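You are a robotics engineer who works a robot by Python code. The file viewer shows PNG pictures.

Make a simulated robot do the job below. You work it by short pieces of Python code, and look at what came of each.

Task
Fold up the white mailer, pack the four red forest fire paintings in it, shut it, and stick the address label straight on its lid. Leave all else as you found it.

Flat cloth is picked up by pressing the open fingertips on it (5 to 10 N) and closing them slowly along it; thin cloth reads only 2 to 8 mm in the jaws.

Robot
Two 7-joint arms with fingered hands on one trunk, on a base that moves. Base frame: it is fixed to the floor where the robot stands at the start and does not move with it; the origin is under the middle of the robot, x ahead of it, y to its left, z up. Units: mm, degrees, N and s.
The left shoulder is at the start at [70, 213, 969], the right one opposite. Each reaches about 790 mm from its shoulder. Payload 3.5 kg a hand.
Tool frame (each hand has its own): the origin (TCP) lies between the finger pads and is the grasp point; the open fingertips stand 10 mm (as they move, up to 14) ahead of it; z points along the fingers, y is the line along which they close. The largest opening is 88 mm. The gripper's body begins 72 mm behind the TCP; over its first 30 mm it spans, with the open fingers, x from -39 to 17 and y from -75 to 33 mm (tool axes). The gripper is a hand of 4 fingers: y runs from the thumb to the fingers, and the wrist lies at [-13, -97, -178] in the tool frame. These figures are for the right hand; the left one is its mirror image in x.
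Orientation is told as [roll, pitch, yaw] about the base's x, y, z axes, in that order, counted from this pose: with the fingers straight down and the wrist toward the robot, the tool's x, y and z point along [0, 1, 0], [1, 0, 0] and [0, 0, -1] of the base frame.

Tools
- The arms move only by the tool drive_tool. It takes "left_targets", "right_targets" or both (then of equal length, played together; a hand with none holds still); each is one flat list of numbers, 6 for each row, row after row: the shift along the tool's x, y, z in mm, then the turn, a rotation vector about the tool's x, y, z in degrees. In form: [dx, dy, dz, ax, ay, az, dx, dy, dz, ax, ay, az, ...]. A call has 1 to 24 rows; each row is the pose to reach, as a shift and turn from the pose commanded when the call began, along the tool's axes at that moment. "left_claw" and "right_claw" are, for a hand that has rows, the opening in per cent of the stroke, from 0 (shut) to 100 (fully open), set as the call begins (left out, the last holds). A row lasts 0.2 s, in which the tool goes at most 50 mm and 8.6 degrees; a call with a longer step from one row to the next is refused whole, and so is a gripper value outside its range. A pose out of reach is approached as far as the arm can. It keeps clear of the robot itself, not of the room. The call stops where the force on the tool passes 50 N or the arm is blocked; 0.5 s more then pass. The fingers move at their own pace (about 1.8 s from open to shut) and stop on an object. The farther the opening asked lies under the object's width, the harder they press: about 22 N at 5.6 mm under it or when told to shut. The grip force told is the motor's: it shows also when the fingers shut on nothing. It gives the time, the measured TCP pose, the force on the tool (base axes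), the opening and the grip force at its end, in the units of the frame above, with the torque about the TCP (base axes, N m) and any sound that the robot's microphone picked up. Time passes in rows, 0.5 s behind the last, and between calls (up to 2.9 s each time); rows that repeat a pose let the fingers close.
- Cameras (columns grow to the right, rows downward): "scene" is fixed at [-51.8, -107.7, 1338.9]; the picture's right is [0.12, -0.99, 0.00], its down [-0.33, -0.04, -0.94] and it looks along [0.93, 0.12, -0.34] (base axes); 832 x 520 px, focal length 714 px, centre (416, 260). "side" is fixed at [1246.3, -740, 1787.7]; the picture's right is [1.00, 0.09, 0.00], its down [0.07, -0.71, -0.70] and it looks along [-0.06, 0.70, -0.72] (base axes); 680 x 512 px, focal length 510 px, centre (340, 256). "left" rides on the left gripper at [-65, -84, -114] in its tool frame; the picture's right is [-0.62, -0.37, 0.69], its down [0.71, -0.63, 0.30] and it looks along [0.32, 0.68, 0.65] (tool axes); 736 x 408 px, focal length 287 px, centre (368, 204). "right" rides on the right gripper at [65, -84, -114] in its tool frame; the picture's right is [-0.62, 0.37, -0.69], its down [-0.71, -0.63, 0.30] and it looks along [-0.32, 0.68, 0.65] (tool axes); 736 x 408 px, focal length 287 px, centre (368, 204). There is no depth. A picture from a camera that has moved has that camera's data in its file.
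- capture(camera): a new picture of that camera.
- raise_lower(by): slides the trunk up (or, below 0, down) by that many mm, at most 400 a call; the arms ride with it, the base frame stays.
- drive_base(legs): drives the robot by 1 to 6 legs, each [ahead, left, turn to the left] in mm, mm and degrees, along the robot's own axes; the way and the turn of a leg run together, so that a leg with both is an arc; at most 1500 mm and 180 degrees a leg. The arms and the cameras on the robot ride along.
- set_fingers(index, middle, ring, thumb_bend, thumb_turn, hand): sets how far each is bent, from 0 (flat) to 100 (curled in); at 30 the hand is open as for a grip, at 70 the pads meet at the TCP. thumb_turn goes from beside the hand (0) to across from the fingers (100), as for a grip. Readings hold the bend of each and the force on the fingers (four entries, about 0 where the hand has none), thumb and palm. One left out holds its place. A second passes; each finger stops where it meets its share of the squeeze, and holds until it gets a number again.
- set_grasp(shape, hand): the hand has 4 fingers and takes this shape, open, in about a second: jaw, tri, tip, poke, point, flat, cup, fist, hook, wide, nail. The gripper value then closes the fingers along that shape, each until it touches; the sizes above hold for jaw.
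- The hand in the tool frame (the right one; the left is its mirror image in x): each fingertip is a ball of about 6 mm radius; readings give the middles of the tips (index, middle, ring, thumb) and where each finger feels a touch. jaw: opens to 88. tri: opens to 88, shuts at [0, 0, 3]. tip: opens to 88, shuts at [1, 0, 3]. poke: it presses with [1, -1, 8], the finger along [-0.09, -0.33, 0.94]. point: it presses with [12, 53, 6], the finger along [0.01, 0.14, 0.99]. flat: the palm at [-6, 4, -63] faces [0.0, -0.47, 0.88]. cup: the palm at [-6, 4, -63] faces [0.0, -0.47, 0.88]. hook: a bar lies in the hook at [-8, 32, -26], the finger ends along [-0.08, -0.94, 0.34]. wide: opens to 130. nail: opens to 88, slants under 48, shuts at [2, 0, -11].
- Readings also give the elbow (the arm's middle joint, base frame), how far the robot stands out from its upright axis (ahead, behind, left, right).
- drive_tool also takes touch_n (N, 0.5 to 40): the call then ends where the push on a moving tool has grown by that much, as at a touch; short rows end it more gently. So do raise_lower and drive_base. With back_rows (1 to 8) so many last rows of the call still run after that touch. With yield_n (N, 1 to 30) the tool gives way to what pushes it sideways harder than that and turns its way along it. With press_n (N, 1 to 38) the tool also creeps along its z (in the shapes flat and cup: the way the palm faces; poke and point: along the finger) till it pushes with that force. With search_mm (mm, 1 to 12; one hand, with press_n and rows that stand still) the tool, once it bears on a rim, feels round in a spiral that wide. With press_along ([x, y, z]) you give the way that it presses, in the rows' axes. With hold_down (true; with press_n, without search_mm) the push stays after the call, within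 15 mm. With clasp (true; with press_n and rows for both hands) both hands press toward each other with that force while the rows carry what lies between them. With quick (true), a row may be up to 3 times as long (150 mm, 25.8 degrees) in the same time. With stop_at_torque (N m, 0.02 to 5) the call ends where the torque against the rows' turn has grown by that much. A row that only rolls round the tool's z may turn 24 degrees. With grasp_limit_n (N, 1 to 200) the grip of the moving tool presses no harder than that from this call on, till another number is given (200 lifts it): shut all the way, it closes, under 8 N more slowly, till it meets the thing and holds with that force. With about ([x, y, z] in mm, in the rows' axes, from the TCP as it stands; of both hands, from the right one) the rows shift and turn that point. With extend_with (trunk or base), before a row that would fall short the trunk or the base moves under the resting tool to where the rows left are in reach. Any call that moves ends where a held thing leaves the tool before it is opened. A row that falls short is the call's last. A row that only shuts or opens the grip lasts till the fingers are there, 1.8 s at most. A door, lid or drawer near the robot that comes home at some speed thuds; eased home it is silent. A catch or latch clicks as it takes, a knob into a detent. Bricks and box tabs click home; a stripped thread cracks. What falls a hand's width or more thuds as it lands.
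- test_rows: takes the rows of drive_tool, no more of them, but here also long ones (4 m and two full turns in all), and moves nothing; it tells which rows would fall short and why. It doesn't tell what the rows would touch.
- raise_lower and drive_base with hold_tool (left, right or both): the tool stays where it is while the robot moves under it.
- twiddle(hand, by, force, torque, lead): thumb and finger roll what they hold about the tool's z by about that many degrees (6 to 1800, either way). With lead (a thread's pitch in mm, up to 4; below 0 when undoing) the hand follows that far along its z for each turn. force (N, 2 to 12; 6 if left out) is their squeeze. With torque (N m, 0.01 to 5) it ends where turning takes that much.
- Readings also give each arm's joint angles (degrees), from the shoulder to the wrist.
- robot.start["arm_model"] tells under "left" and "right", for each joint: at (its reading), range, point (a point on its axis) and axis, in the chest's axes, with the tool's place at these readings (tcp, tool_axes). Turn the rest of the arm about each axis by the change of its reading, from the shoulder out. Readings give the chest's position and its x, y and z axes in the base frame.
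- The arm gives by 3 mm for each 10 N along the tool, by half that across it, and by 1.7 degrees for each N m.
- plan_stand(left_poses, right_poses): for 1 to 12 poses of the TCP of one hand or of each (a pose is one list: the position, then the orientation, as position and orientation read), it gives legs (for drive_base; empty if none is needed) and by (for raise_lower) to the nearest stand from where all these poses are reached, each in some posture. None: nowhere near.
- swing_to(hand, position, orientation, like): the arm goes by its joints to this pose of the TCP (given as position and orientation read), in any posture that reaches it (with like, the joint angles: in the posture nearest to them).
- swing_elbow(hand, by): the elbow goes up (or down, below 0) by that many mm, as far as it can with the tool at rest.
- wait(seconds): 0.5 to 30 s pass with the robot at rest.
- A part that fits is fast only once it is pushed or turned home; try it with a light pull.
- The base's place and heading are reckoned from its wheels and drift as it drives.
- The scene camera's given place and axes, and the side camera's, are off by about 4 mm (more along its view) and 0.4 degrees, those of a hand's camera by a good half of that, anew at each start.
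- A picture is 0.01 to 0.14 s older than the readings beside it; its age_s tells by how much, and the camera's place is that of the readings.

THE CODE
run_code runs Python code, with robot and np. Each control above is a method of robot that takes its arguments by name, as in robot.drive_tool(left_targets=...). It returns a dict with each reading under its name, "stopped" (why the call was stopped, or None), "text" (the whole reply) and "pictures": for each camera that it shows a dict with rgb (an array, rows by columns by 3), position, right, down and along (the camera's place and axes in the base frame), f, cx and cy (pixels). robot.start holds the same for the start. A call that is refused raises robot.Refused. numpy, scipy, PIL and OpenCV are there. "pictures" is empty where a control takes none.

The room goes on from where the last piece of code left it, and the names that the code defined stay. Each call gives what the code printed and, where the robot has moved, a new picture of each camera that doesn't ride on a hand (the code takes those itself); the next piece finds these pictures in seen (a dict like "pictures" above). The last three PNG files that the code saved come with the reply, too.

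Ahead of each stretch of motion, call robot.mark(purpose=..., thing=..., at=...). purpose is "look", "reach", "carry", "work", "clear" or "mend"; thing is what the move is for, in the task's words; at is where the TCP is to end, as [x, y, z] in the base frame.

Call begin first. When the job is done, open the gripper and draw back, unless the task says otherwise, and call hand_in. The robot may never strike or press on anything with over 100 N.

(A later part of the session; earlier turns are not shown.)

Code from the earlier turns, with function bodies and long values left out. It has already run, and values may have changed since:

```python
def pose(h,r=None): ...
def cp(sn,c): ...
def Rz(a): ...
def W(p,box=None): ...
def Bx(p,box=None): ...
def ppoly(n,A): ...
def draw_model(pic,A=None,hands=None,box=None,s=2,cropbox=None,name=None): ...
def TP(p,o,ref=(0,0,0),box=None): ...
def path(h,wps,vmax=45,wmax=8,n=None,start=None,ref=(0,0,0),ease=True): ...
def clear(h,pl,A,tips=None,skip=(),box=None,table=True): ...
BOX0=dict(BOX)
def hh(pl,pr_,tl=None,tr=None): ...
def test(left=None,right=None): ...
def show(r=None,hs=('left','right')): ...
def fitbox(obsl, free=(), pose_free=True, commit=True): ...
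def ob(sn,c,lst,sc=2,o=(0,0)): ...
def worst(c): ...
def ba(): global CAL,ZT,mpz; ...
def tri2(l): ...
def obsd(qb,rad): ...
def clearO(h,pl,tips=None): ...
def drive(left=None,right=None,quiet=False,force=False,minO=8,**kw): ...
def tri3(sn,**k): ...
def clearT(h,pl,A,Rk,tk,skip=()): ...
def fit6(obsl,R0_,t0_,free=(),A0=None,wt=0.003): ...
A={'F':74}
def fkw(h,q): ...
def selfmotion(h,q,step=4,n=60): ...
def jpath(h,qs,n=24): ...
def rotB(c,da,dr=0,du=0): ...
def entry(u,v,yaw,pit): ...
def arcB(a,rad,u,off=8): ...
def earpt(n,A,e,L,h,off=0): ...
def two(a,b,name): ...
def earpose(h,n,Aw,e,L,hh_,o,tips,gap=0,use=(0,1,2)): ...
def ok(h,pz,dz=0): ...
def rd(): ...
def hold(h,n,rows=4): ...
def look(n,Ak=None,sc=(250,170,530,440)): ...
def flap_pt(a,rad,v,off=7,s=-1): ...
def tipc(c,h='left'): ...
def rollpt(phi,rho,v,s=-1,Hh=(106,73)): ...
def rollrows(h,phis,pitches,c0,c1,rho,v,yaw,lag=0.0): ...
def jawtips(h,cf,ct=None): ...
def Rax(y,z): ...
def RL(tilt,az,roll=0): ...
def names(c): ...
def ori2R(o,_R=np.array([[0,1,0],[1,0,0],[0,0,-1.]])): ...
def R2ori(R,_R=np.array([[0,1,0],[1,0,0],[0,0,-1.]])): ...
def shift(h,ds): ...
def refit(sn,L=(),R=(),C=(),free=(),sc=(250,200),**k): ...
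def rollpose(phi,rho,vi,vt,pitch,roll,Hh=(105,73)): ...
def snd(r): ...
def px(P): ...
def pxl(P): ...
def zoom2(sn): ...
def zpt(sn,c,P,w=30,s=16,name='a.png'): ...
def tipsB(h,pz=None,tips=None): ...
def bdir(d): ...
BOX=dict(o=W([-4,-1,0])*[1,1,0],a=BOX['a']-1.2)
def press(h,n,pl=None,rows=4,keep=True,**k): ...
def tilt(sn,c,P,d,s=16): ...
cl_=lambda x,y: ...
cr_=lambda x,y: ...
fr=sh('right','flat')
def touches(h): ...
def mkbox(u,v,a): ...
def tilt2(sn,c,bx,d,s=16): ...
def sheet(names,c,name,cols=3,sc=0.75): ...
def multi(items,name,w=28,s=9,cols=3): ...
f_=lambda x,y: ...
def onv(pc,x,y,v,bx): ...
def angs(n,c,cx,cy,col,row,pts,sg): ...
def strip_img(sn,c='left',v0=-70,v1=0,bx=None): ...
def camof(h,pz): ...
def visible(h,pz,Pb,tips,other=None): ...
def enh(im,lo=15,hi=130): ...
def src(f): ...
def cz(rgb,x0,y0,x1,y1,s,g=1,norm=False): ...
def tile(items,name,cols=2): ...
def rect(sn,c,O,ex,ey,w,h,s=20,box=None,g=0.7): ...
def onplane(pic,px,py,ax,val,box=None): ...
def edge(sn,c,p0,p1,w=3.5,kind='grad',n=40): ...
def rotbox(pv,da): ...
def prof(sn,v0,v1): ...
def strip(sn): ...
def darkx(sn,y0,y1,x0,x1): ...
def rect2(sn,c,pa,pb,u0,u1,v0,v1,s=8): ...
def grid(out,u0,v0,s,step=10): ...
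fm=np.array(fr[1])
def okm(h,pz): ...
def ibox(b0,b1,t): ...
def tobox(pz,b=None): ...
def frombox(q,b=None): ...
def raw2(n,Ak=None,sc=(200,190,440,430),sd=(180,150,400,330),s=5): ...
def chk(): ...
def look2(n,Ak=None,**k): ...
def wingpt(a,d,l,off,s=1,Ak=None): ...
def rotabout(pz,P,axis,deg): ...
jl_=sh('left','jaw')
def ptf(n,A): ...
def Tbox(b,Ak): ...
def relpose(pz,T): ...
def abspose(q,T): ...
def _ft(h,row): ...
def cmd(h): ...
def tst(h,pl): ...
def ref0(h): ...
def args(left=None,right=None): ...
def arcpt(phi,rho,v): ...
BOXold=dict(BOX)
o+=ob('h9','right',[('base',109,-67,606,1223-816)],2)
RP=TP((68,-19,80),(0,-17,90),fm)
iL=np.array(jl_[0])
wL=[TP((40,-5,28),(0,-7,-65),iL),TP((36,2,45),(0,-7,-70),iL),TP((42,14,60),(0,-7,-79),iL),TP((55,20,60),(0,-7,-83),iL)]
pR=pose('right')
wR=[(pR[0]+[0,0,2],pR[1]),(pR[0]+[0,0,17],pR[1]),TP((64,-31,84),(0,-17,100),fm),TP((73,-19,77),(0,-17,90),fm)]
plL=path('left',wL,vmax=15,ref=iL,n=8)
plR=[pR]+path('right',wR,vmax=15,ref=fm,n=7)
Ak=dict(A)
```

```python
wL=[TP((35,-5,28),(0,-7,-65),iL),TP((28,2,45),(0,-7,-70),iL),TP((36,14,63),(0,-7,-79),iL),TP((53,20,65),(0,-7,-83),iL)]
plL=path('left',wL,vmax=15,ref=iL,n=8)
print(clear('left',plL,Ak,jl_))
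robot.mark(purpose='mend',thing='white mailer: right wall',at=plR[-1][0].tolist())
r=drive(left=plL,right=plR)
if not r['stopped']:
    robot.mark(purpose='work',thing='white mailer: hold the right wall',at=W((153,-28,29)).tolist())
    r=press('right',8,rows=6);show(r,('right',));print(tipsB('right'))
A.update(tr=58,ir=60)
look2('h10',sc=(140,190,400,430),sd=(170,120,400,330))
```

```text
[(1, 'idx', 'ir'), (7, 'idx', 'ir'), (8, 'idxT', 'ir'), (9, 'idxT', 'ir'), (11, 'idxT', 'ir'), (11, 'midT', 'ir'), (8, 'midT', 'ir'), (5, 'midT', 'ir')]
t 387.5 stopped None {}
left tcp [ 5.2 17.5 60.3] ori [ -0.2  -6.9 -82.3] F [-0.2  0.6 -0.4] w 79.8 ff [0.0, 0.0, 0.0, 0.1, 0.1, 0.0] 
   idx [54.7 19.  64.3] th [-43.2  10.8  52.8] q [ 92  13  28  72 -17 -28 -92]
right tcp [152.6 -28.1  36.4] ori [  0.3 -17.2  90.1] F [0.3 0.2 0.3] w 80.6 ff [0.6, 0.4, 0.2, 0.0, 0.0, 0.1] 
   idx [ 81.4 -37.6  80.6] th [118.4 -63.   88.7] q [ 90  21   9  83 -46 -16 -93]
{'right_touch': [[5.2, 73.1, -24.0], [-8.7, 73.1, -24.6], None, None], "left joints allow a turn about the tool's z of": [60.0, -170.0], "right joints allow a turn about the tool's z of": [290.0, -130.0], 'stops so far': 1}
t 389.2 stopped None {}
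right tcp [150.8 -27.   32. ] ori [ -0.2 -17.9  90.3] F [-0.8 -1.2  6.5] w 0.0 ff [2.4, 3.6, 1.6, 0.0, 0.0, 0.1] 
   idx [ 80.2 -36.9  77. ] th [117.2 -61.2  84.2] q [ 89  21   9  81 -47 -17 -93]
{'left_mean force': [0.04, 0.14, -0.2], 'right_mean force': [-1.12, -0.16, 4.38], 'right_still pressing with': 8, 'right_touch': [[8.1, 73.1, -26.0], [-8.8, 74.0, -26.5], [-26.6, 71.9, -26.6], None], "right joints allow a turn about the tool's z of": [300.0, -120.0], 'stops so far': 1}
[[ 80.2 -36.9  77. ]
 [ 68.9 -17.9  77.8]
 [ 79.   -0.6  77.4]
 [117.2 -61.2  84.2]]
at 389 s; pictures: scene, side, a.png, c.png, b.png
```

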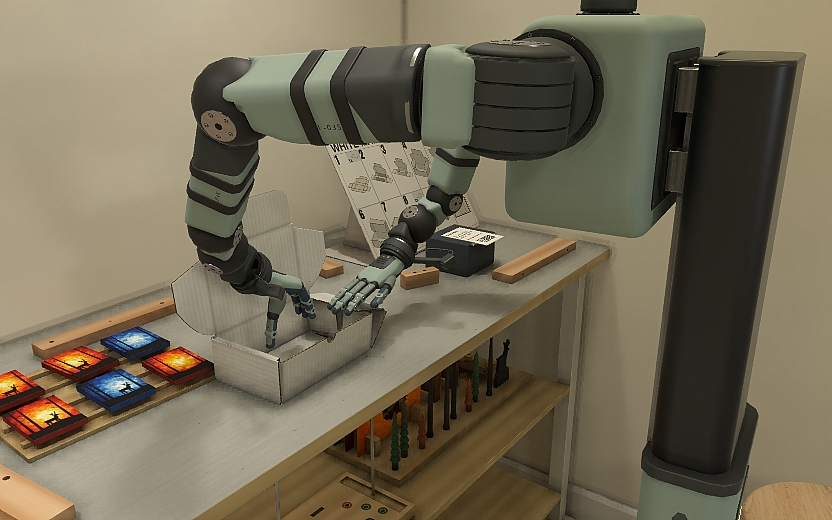

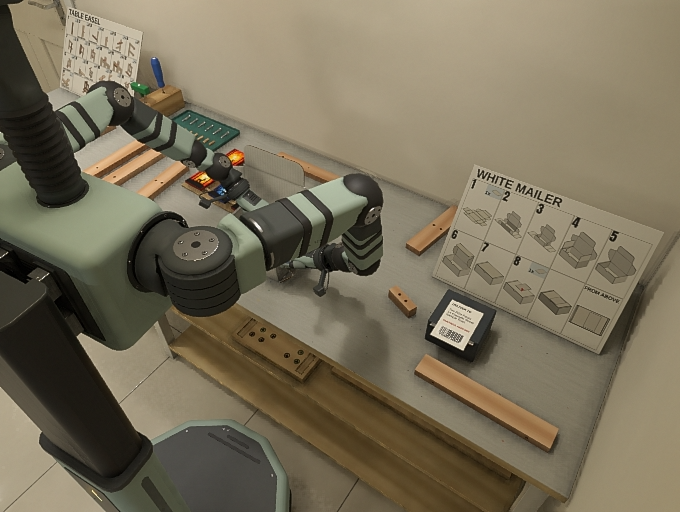

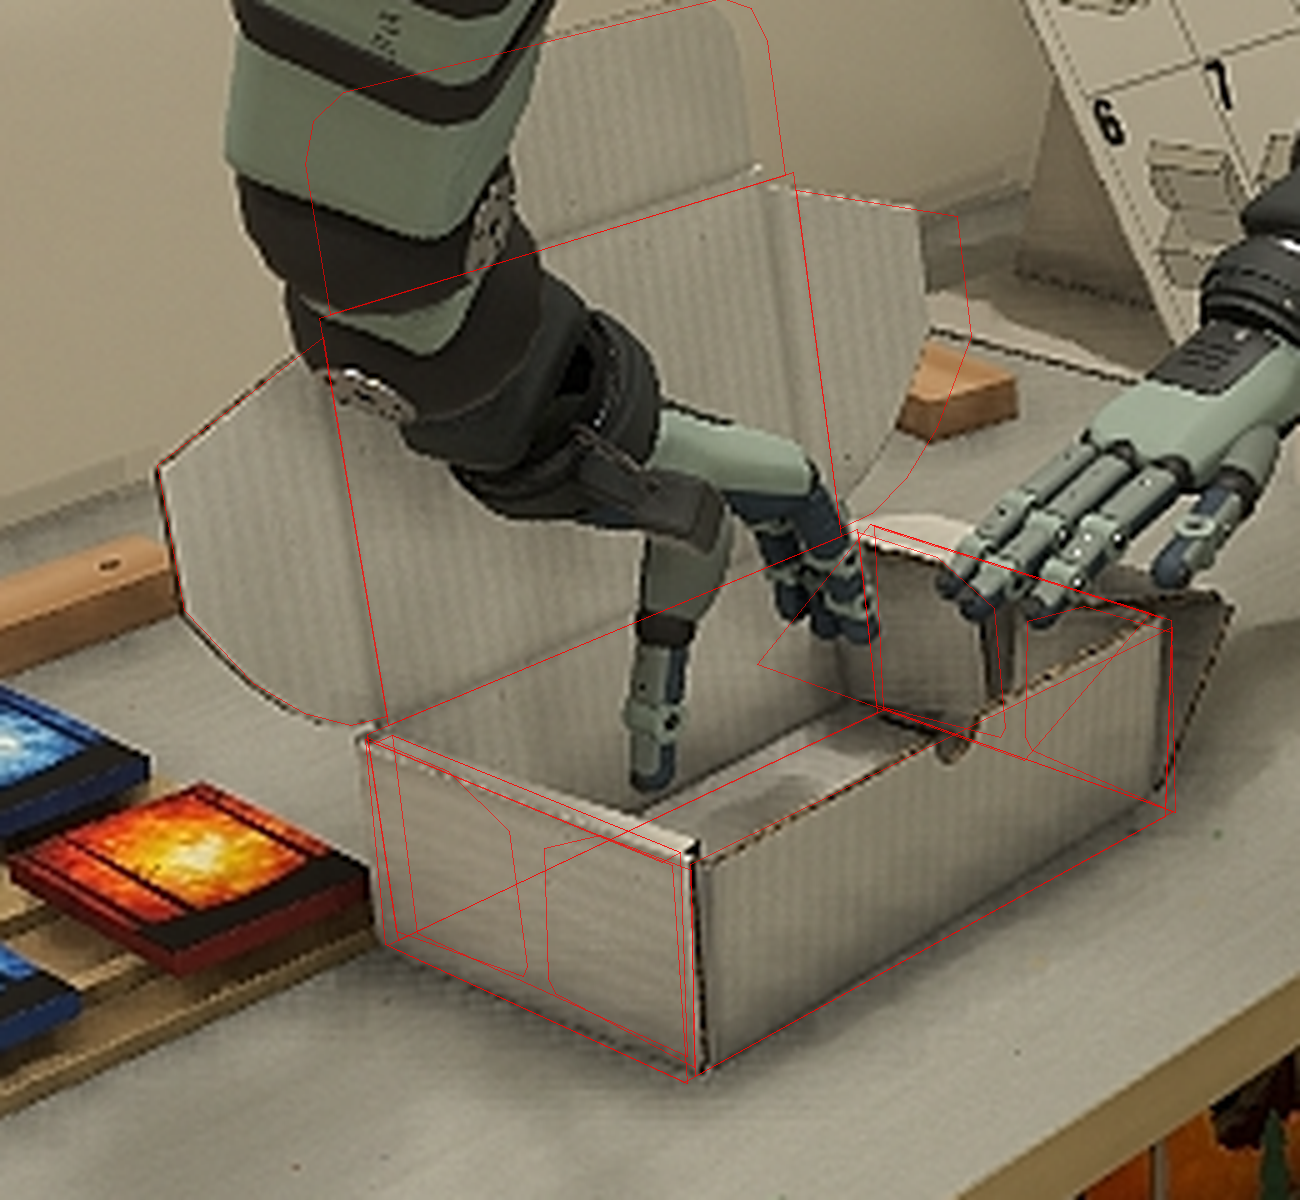

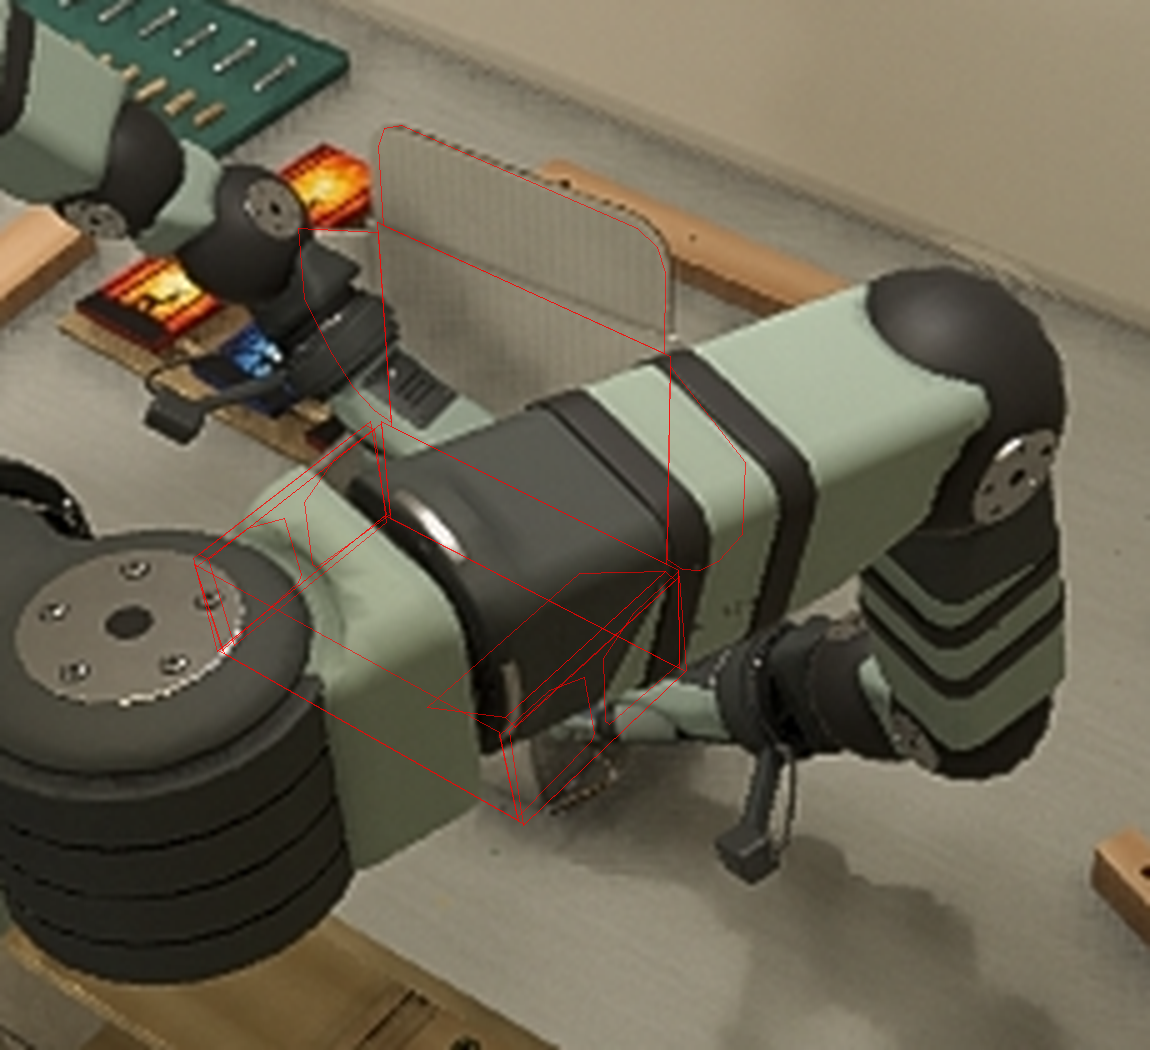

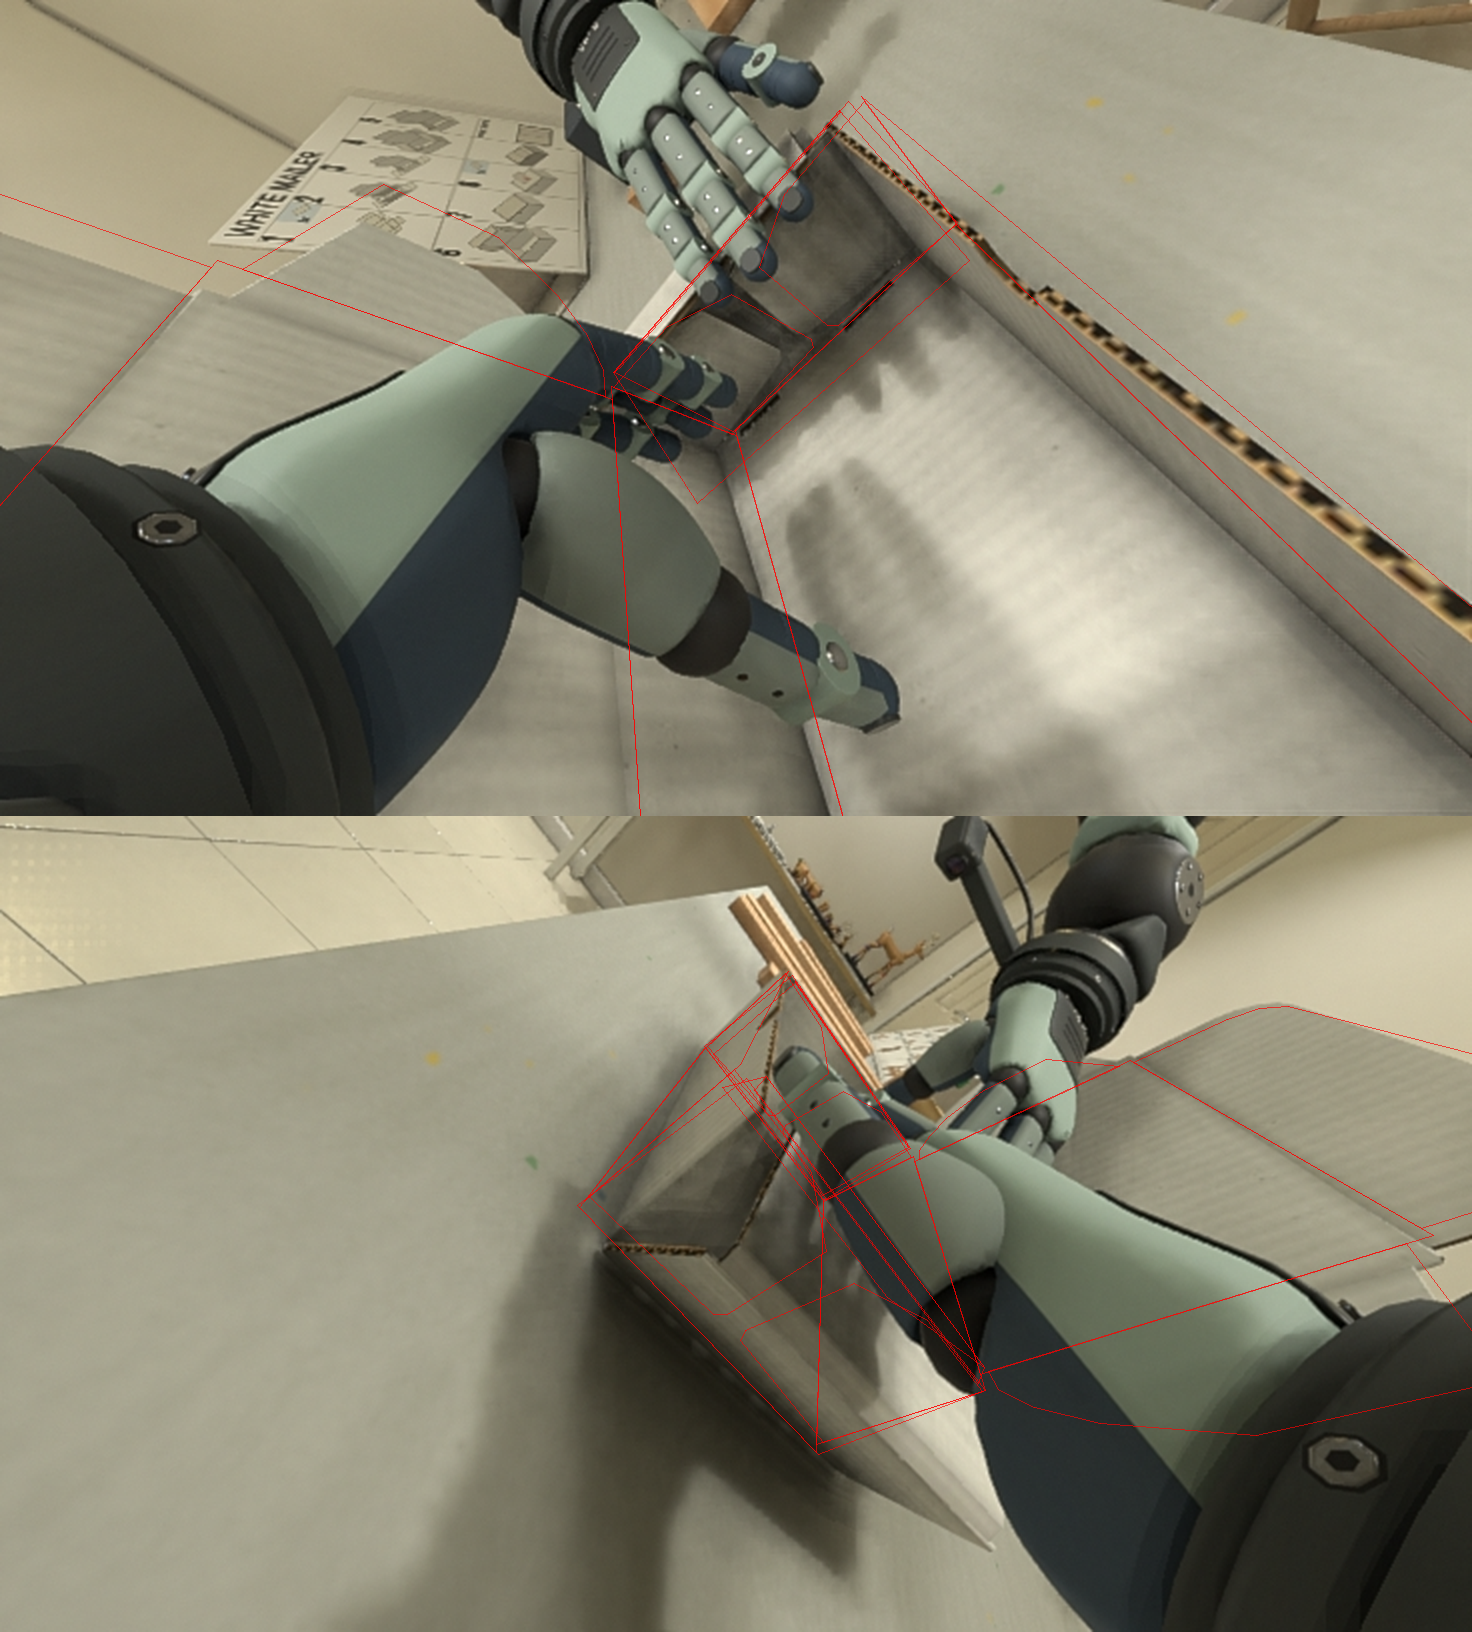

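```python
o=ob('h10','scene',[('base',-109,-67,701,1074),('base',109,-67,1163,790),('lid',97,266,760,167),('wr',158,238,918,207),('wl',-158,238,157,467),('or',179,-68,1233,607),('B',-105,136,362,738)],5,(140,190))
o+=ob('h10','side',[('tuck',93,266,672,335)],5,(170,120))
o+=ob('h10','left',[('F',105,-137,828,127),('base',102,-22,846,328),('base',102,-49,892,283),('wr',158,238,366,224),('lid',97,266,195,290)],2)
o+=ob('h10','right',[('base',109,-67,606,1246-816),('or',179,-68,708,1253-816),('or',179,68,991,1550-816),('ir',185.6,-64,726,1252-816),('ir',252.3,-61,795,1133-816)],2)
A.update({'or':40,'tr':60,'ir':60})
fitbox(o,free=('or','tr','ir','B','F','wr','tilt','roll','z'))
raw2('h10',A,sc=(140,190,400,430),sd=(170,120,400,330),s=5);two(draw_model(cp('h10','left'),A,s=2),draw_model(cp('h10','right'),A,s=2),'b.png');show()
print(tipsB('left'),tipsB('right'));print(Bx(W(ppoly('base',A)),BOX0));print(ppoly('ir',A))
```

```text
box in BOX0 [-172.5   70.2    0. ] -1.16 {'or': np.float64(48.0), 'tr': np.float64(49.0), 'ir': np.float64(71.9), 'B': np.float64(85.8), 'F': np.float64(85.2), 'wr': np.float64(11.1), 'tilt': np.float64(0.1), 'roll': np.float64(0.3), 'z': np.float64(0.0)} res [-0.7 -0.8 -2.3  0.3  0.8  0.  -0.6 -0.   0.2  0.8 -0.1 -0.1 -0.  -0.3 -0.2  0.7 -1.2 -1.   1.   0.9  1.3  0.2 -2.1 -0.5  1.5  0.5  0.3  0.3 -2.7
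 -0.   0.8  0.1  3.   0.6 -0.8 -8.9]
t 389.2 stopped None {}
left tcp [ 3.7  9.5 60.3] ori [ -0.2  -6.9 -85.8] F [ 0.2 -0.1 -0.7] w 79.8 ff [0.1, 0.0, 0.0, 0.0, 0.0, 0.0] 
   idx [53.2  8.  64.3] th [-45.    5.7  52.8] q [ 92  13  28  72 -17 -28 -92]
right tcp [146.6 -43.6  32. ] ori [ -0.2 -17.9  86.8] F [-0.8 -1.2  6.5] w 0.0 ff [2.4, 3.6, 1.6, 0.0, 0.0, 0.1] 
   idx [ 75.5 -49.2  77. ] th [111.  -75.7  84.2] q [ 89  21   9  81 -47 -17 -93]
{'left_mean force': [0.04, 0.14, -0.2], 'right_mean force': [-1.12, -0.16, 4.38], 'right_still pressing with': 8, 'right_touch': [[8.1, 73.1, -26.0], [-8.8, 74.0, -26.5], [-26.6, 71.9, -26.6], None], "right joints allow a turn about the tool's z of": [300.0, -120.0], 'stops so far': 1}
[[ 53.2   8.   64.3]
 [ 52.9  21.6  63.1]
 [ 51.6  36.2  65.9]
 [-45.    5.7  52.8]] [[ 75.5 -49.2  77. ]
 [ 65.4 -29.5  77.8]
 [ 76.5 -12.9  77.4]
 [111.  -75.7  84.2]]
[[-282.8    5.4    0.7]
 [ -64.9    1.     1.1]
 [ -62.1  134.9    1.8]
 [-280.1  139.4    1.3]]
[[154.6 -64.3  59.9]
 [ 89.2 -61.3  72.6]
 [ 89.2  60.7  73.2]
 [154.6  63.7  60.5]]
at 389 s; pictures: a.png, c.png, b.png
```

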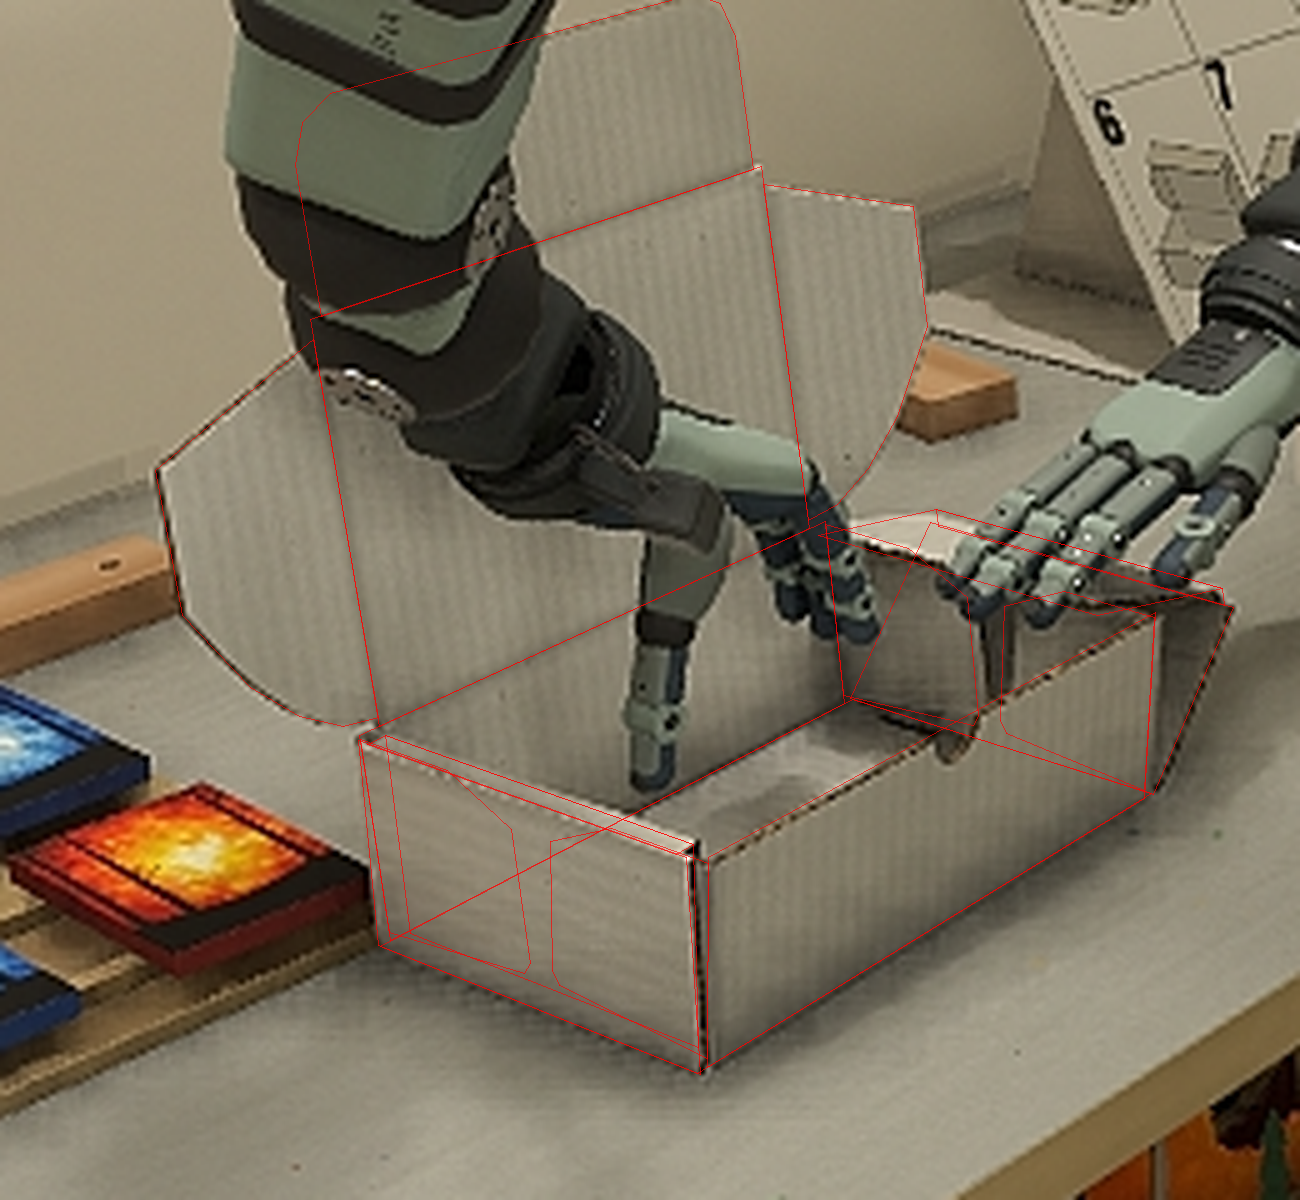

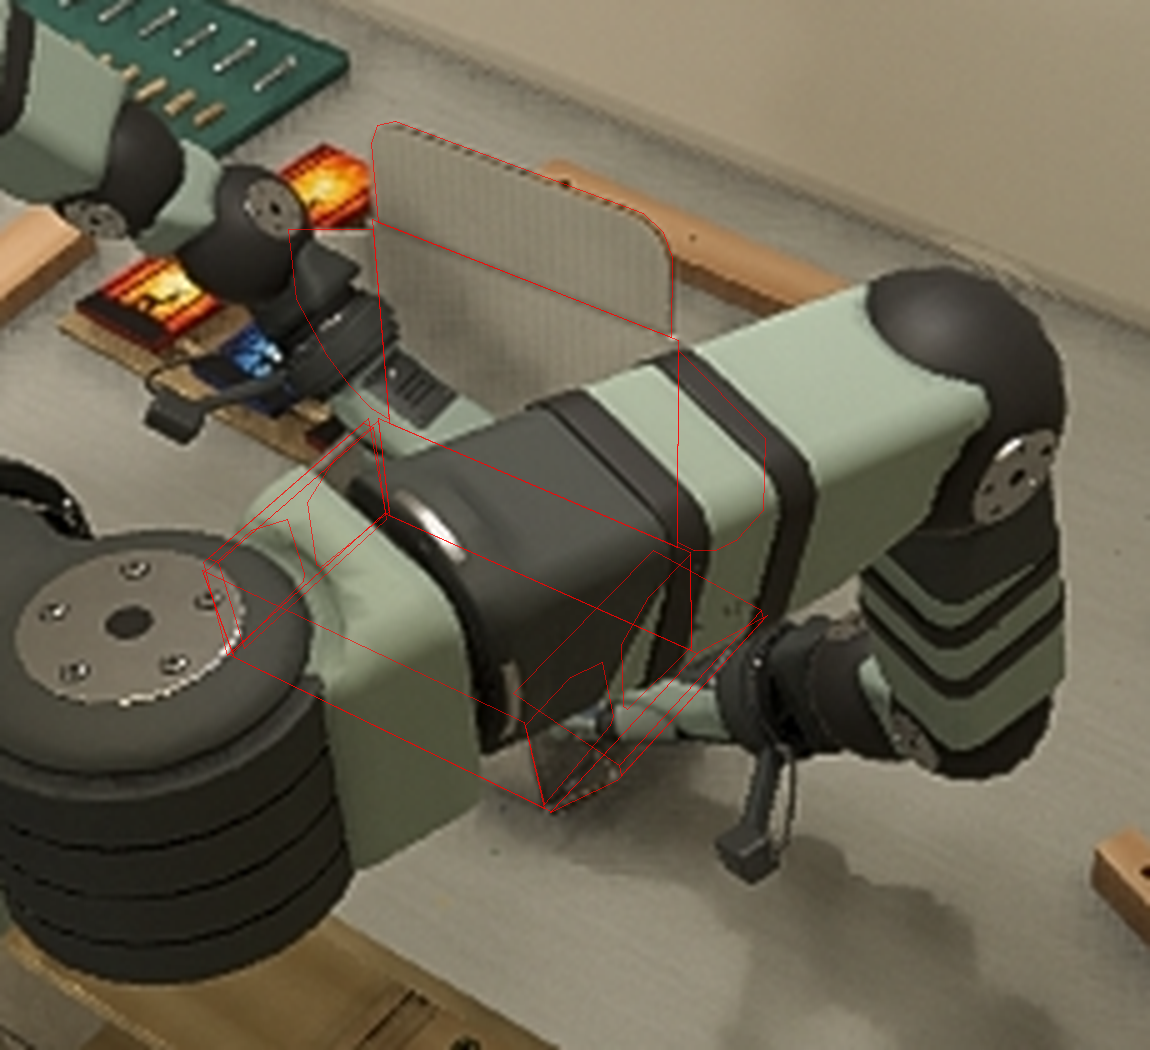

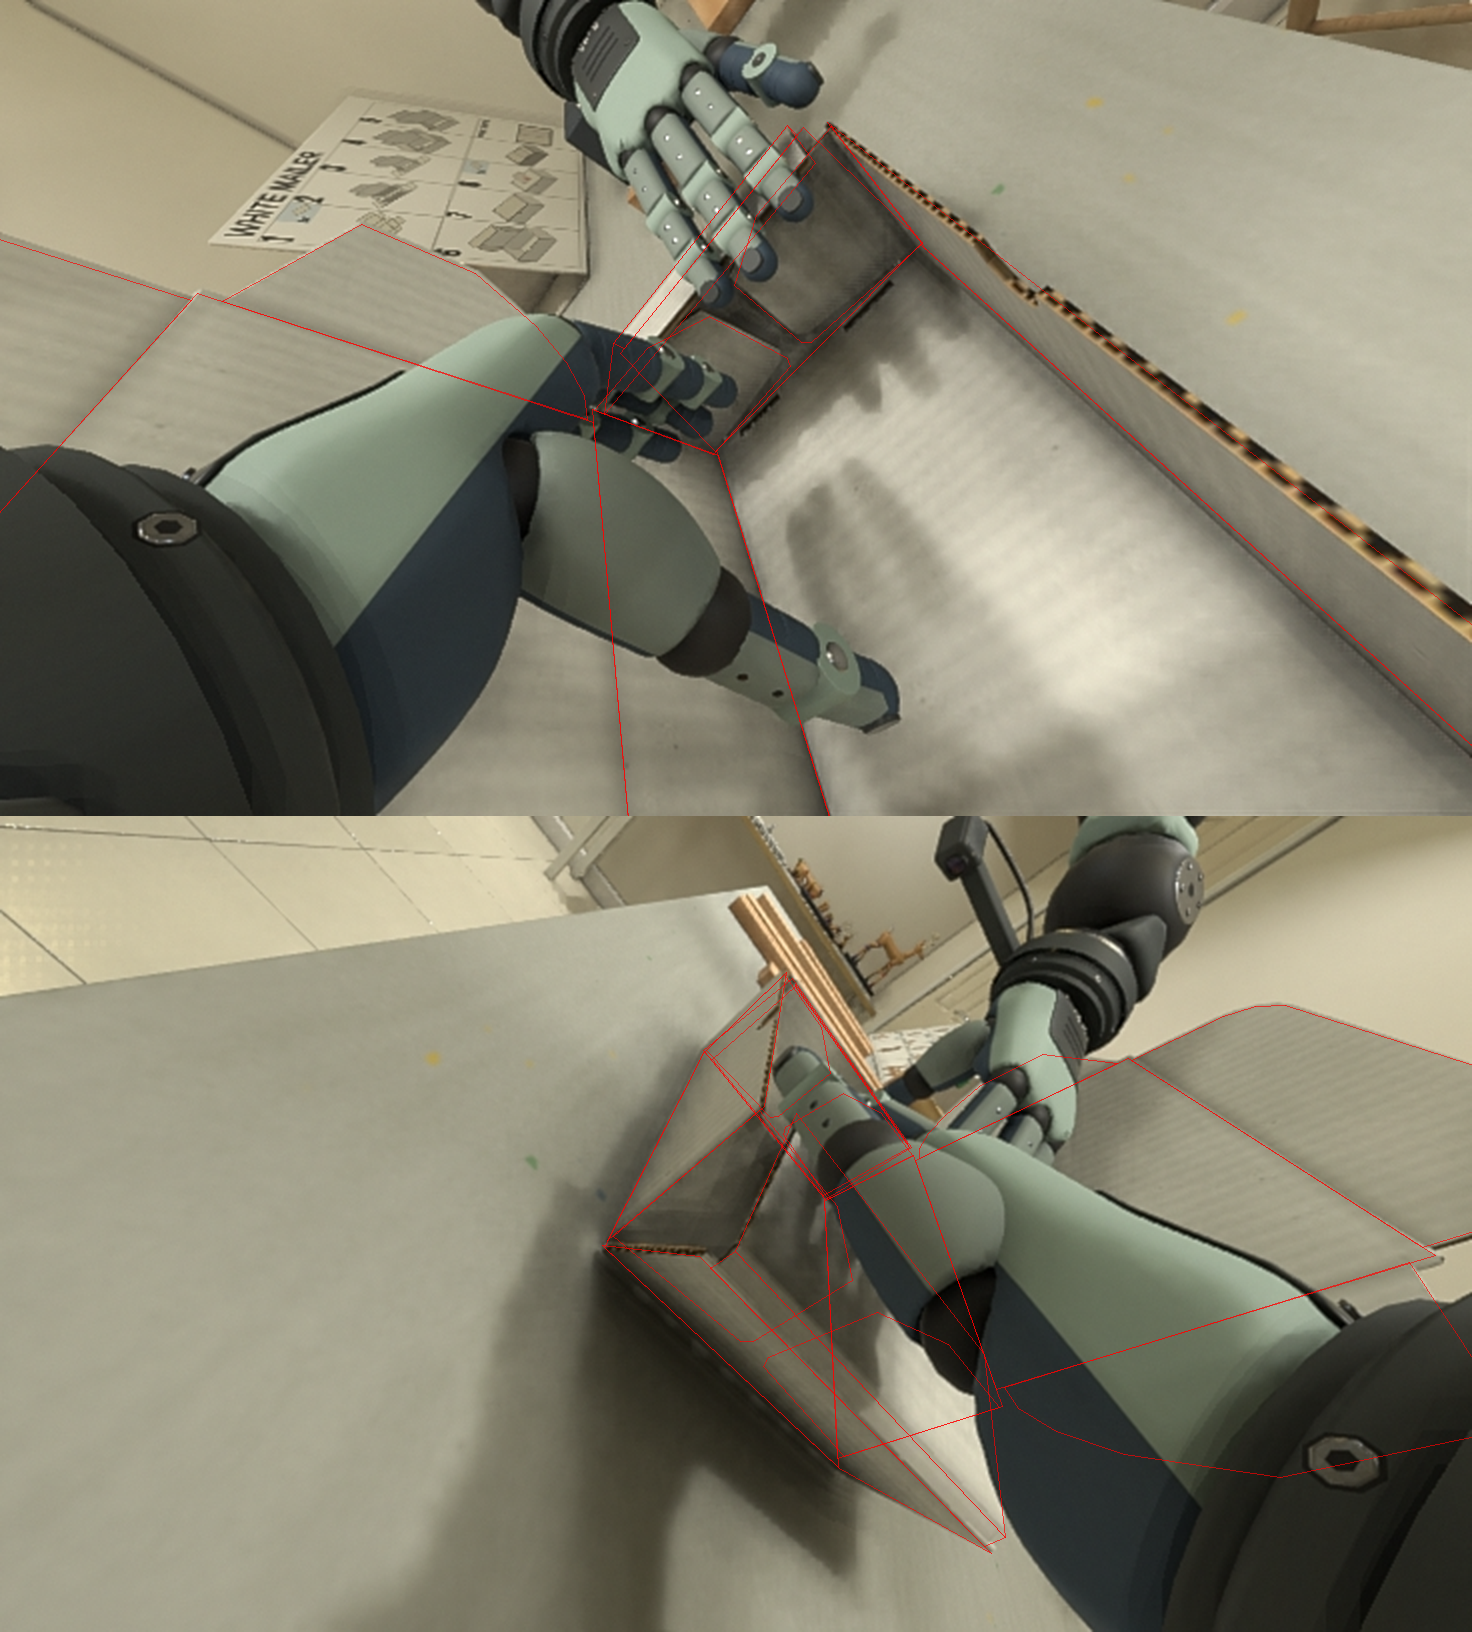

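```python
A.update(tilt=0,roll=0,z=0)
hL=TP((-36,6,14),(0,0,-84))
plL=path('left',[TP((-18,7,48),(0,-4,-85)),TP((-33,6,30),(0,-1,-84)),hL],vmax=20)
print(clear('left',plL,A,jl_),tst('left',plL))
robot.mark(purpose='mend',thing='white mailer: hold the floor down',at=hL[0].tolist())
r=drive(left=plL);r=press('left',12,rows=4);show(r)
pR=pose('right')
plR=path('right',[(pR[0]+Rz(BOX['a'])@np.array([-6,0,8.]),pR[1]),TP((68,-26,96),(0,-17,88),fm),TP((98,-20,95),(0,-17,90),fm)],vmax=15,ref=fm)
robot.mark(purpose='mend',thing='white mailer: right wall',at=plR[-1][0].tolist())
r=drive(right=plR)
look2('h11',sc=(140,190,400,430),sd=(170,120,400,330))
```

```text
[(24, 'ring0', 'lid'), (25, 'ring0', 'lid'), (16, 'th', 'il'), (10, 'thT', 'il'), (3, 'midT', 'base')] every row is in reach
t 393.6 stopped None {}
left tcp [-35.7   7.5  15.8] ori [  0.2  -0.1 -84.6] F [ 0.1  0.4 -0.1] w 79.8 ff [0.0, 0.0, 0.1, 0.1, 0.1, 0.1] 
   idx [14.   7.1 13.9] th [-84.9   2.7  14.2] q [ 89  12  24  68 -15 -26 -93]
{'right_still pressing with': 8, 'right_touch': [[8.6, 70.0, -27.2], [-8.7, 73.4, -27.4], [-26.4, 72.1, -25.4], None], "left joints allow a turn about the tool's z of": [50.0, -160.0], 'stops so far': 1}
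t 394.9 stopped None {}
left tcp [-35.2   7.8  10.3] ori [  0.7  -1.2 -84.5] F [-2.7 -0.8 12.6] w 79.1 ff [0.0, 12.4, 0.1, 0.1, 0.9, 0.1] 
   idx [14.5  7.5  9.3] th [-84.3   2.9   7.7] q [ 87  12  24  66 -16 -27 -94]
right tcp [144.7 -43.5  31.7] ori [ -0.2 -17.9  86.7] F [-1.8  0.1  7.2] w 80.7 ff [2.7, 3.6, 1.3, 0.0, 0.0, 0.0] 
   idx [ 74.2 -48.6  74.3] th [109.  -75.6  83.9] q [ 88  21  10  80 -47 -17 -93]
{'left_mean force': [-1.94, 0.44, 8.73], 'left_still pressing with': 12, 'left_touch': [None, [6.4, 50.5, 9.1], None, [0.1, -50.5, 7.0]], 'right_mean force': [-1.63, 1.03, 7.81], 'right_still pressing with': 8, 'right_touch': [[9.4, 70.1, -27.2], [-8.6, 73.0, -26.8], [-28.5, 71.2, -25.8], None], "left joints allow a turn about the tool's z of": [40.0, -160.0], 'stops so far': 1}
t 396.8 stopped None {}
right tcp [177.9 -28.1  53.4] ori [ -0.1 -17.   89.9] F [-0.  -0.6  0.7] w 80.7 ff [0.0, 0.0, 0.0, 0.0, 0.5, 0.1] 
   idx [107.3 -38.2  97.5] th [143.3 -62.  105.2] q [ 92  23   7  78 -48 -25 -91]
{'left_still pressing with': 12, 'left_touch': [None, [7.4, 53.5, 8.6], None, [0.4, -49.9, 7.9]], 'right_touch': [None, None, None, [33.0, 50.2, -34.0]], "right joints allow a turn about the tool's z of": [310.0, -130.0], 'stops so far': 1}
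at 397 s; pictures: scene, side, a.png, c.png, b.png
```

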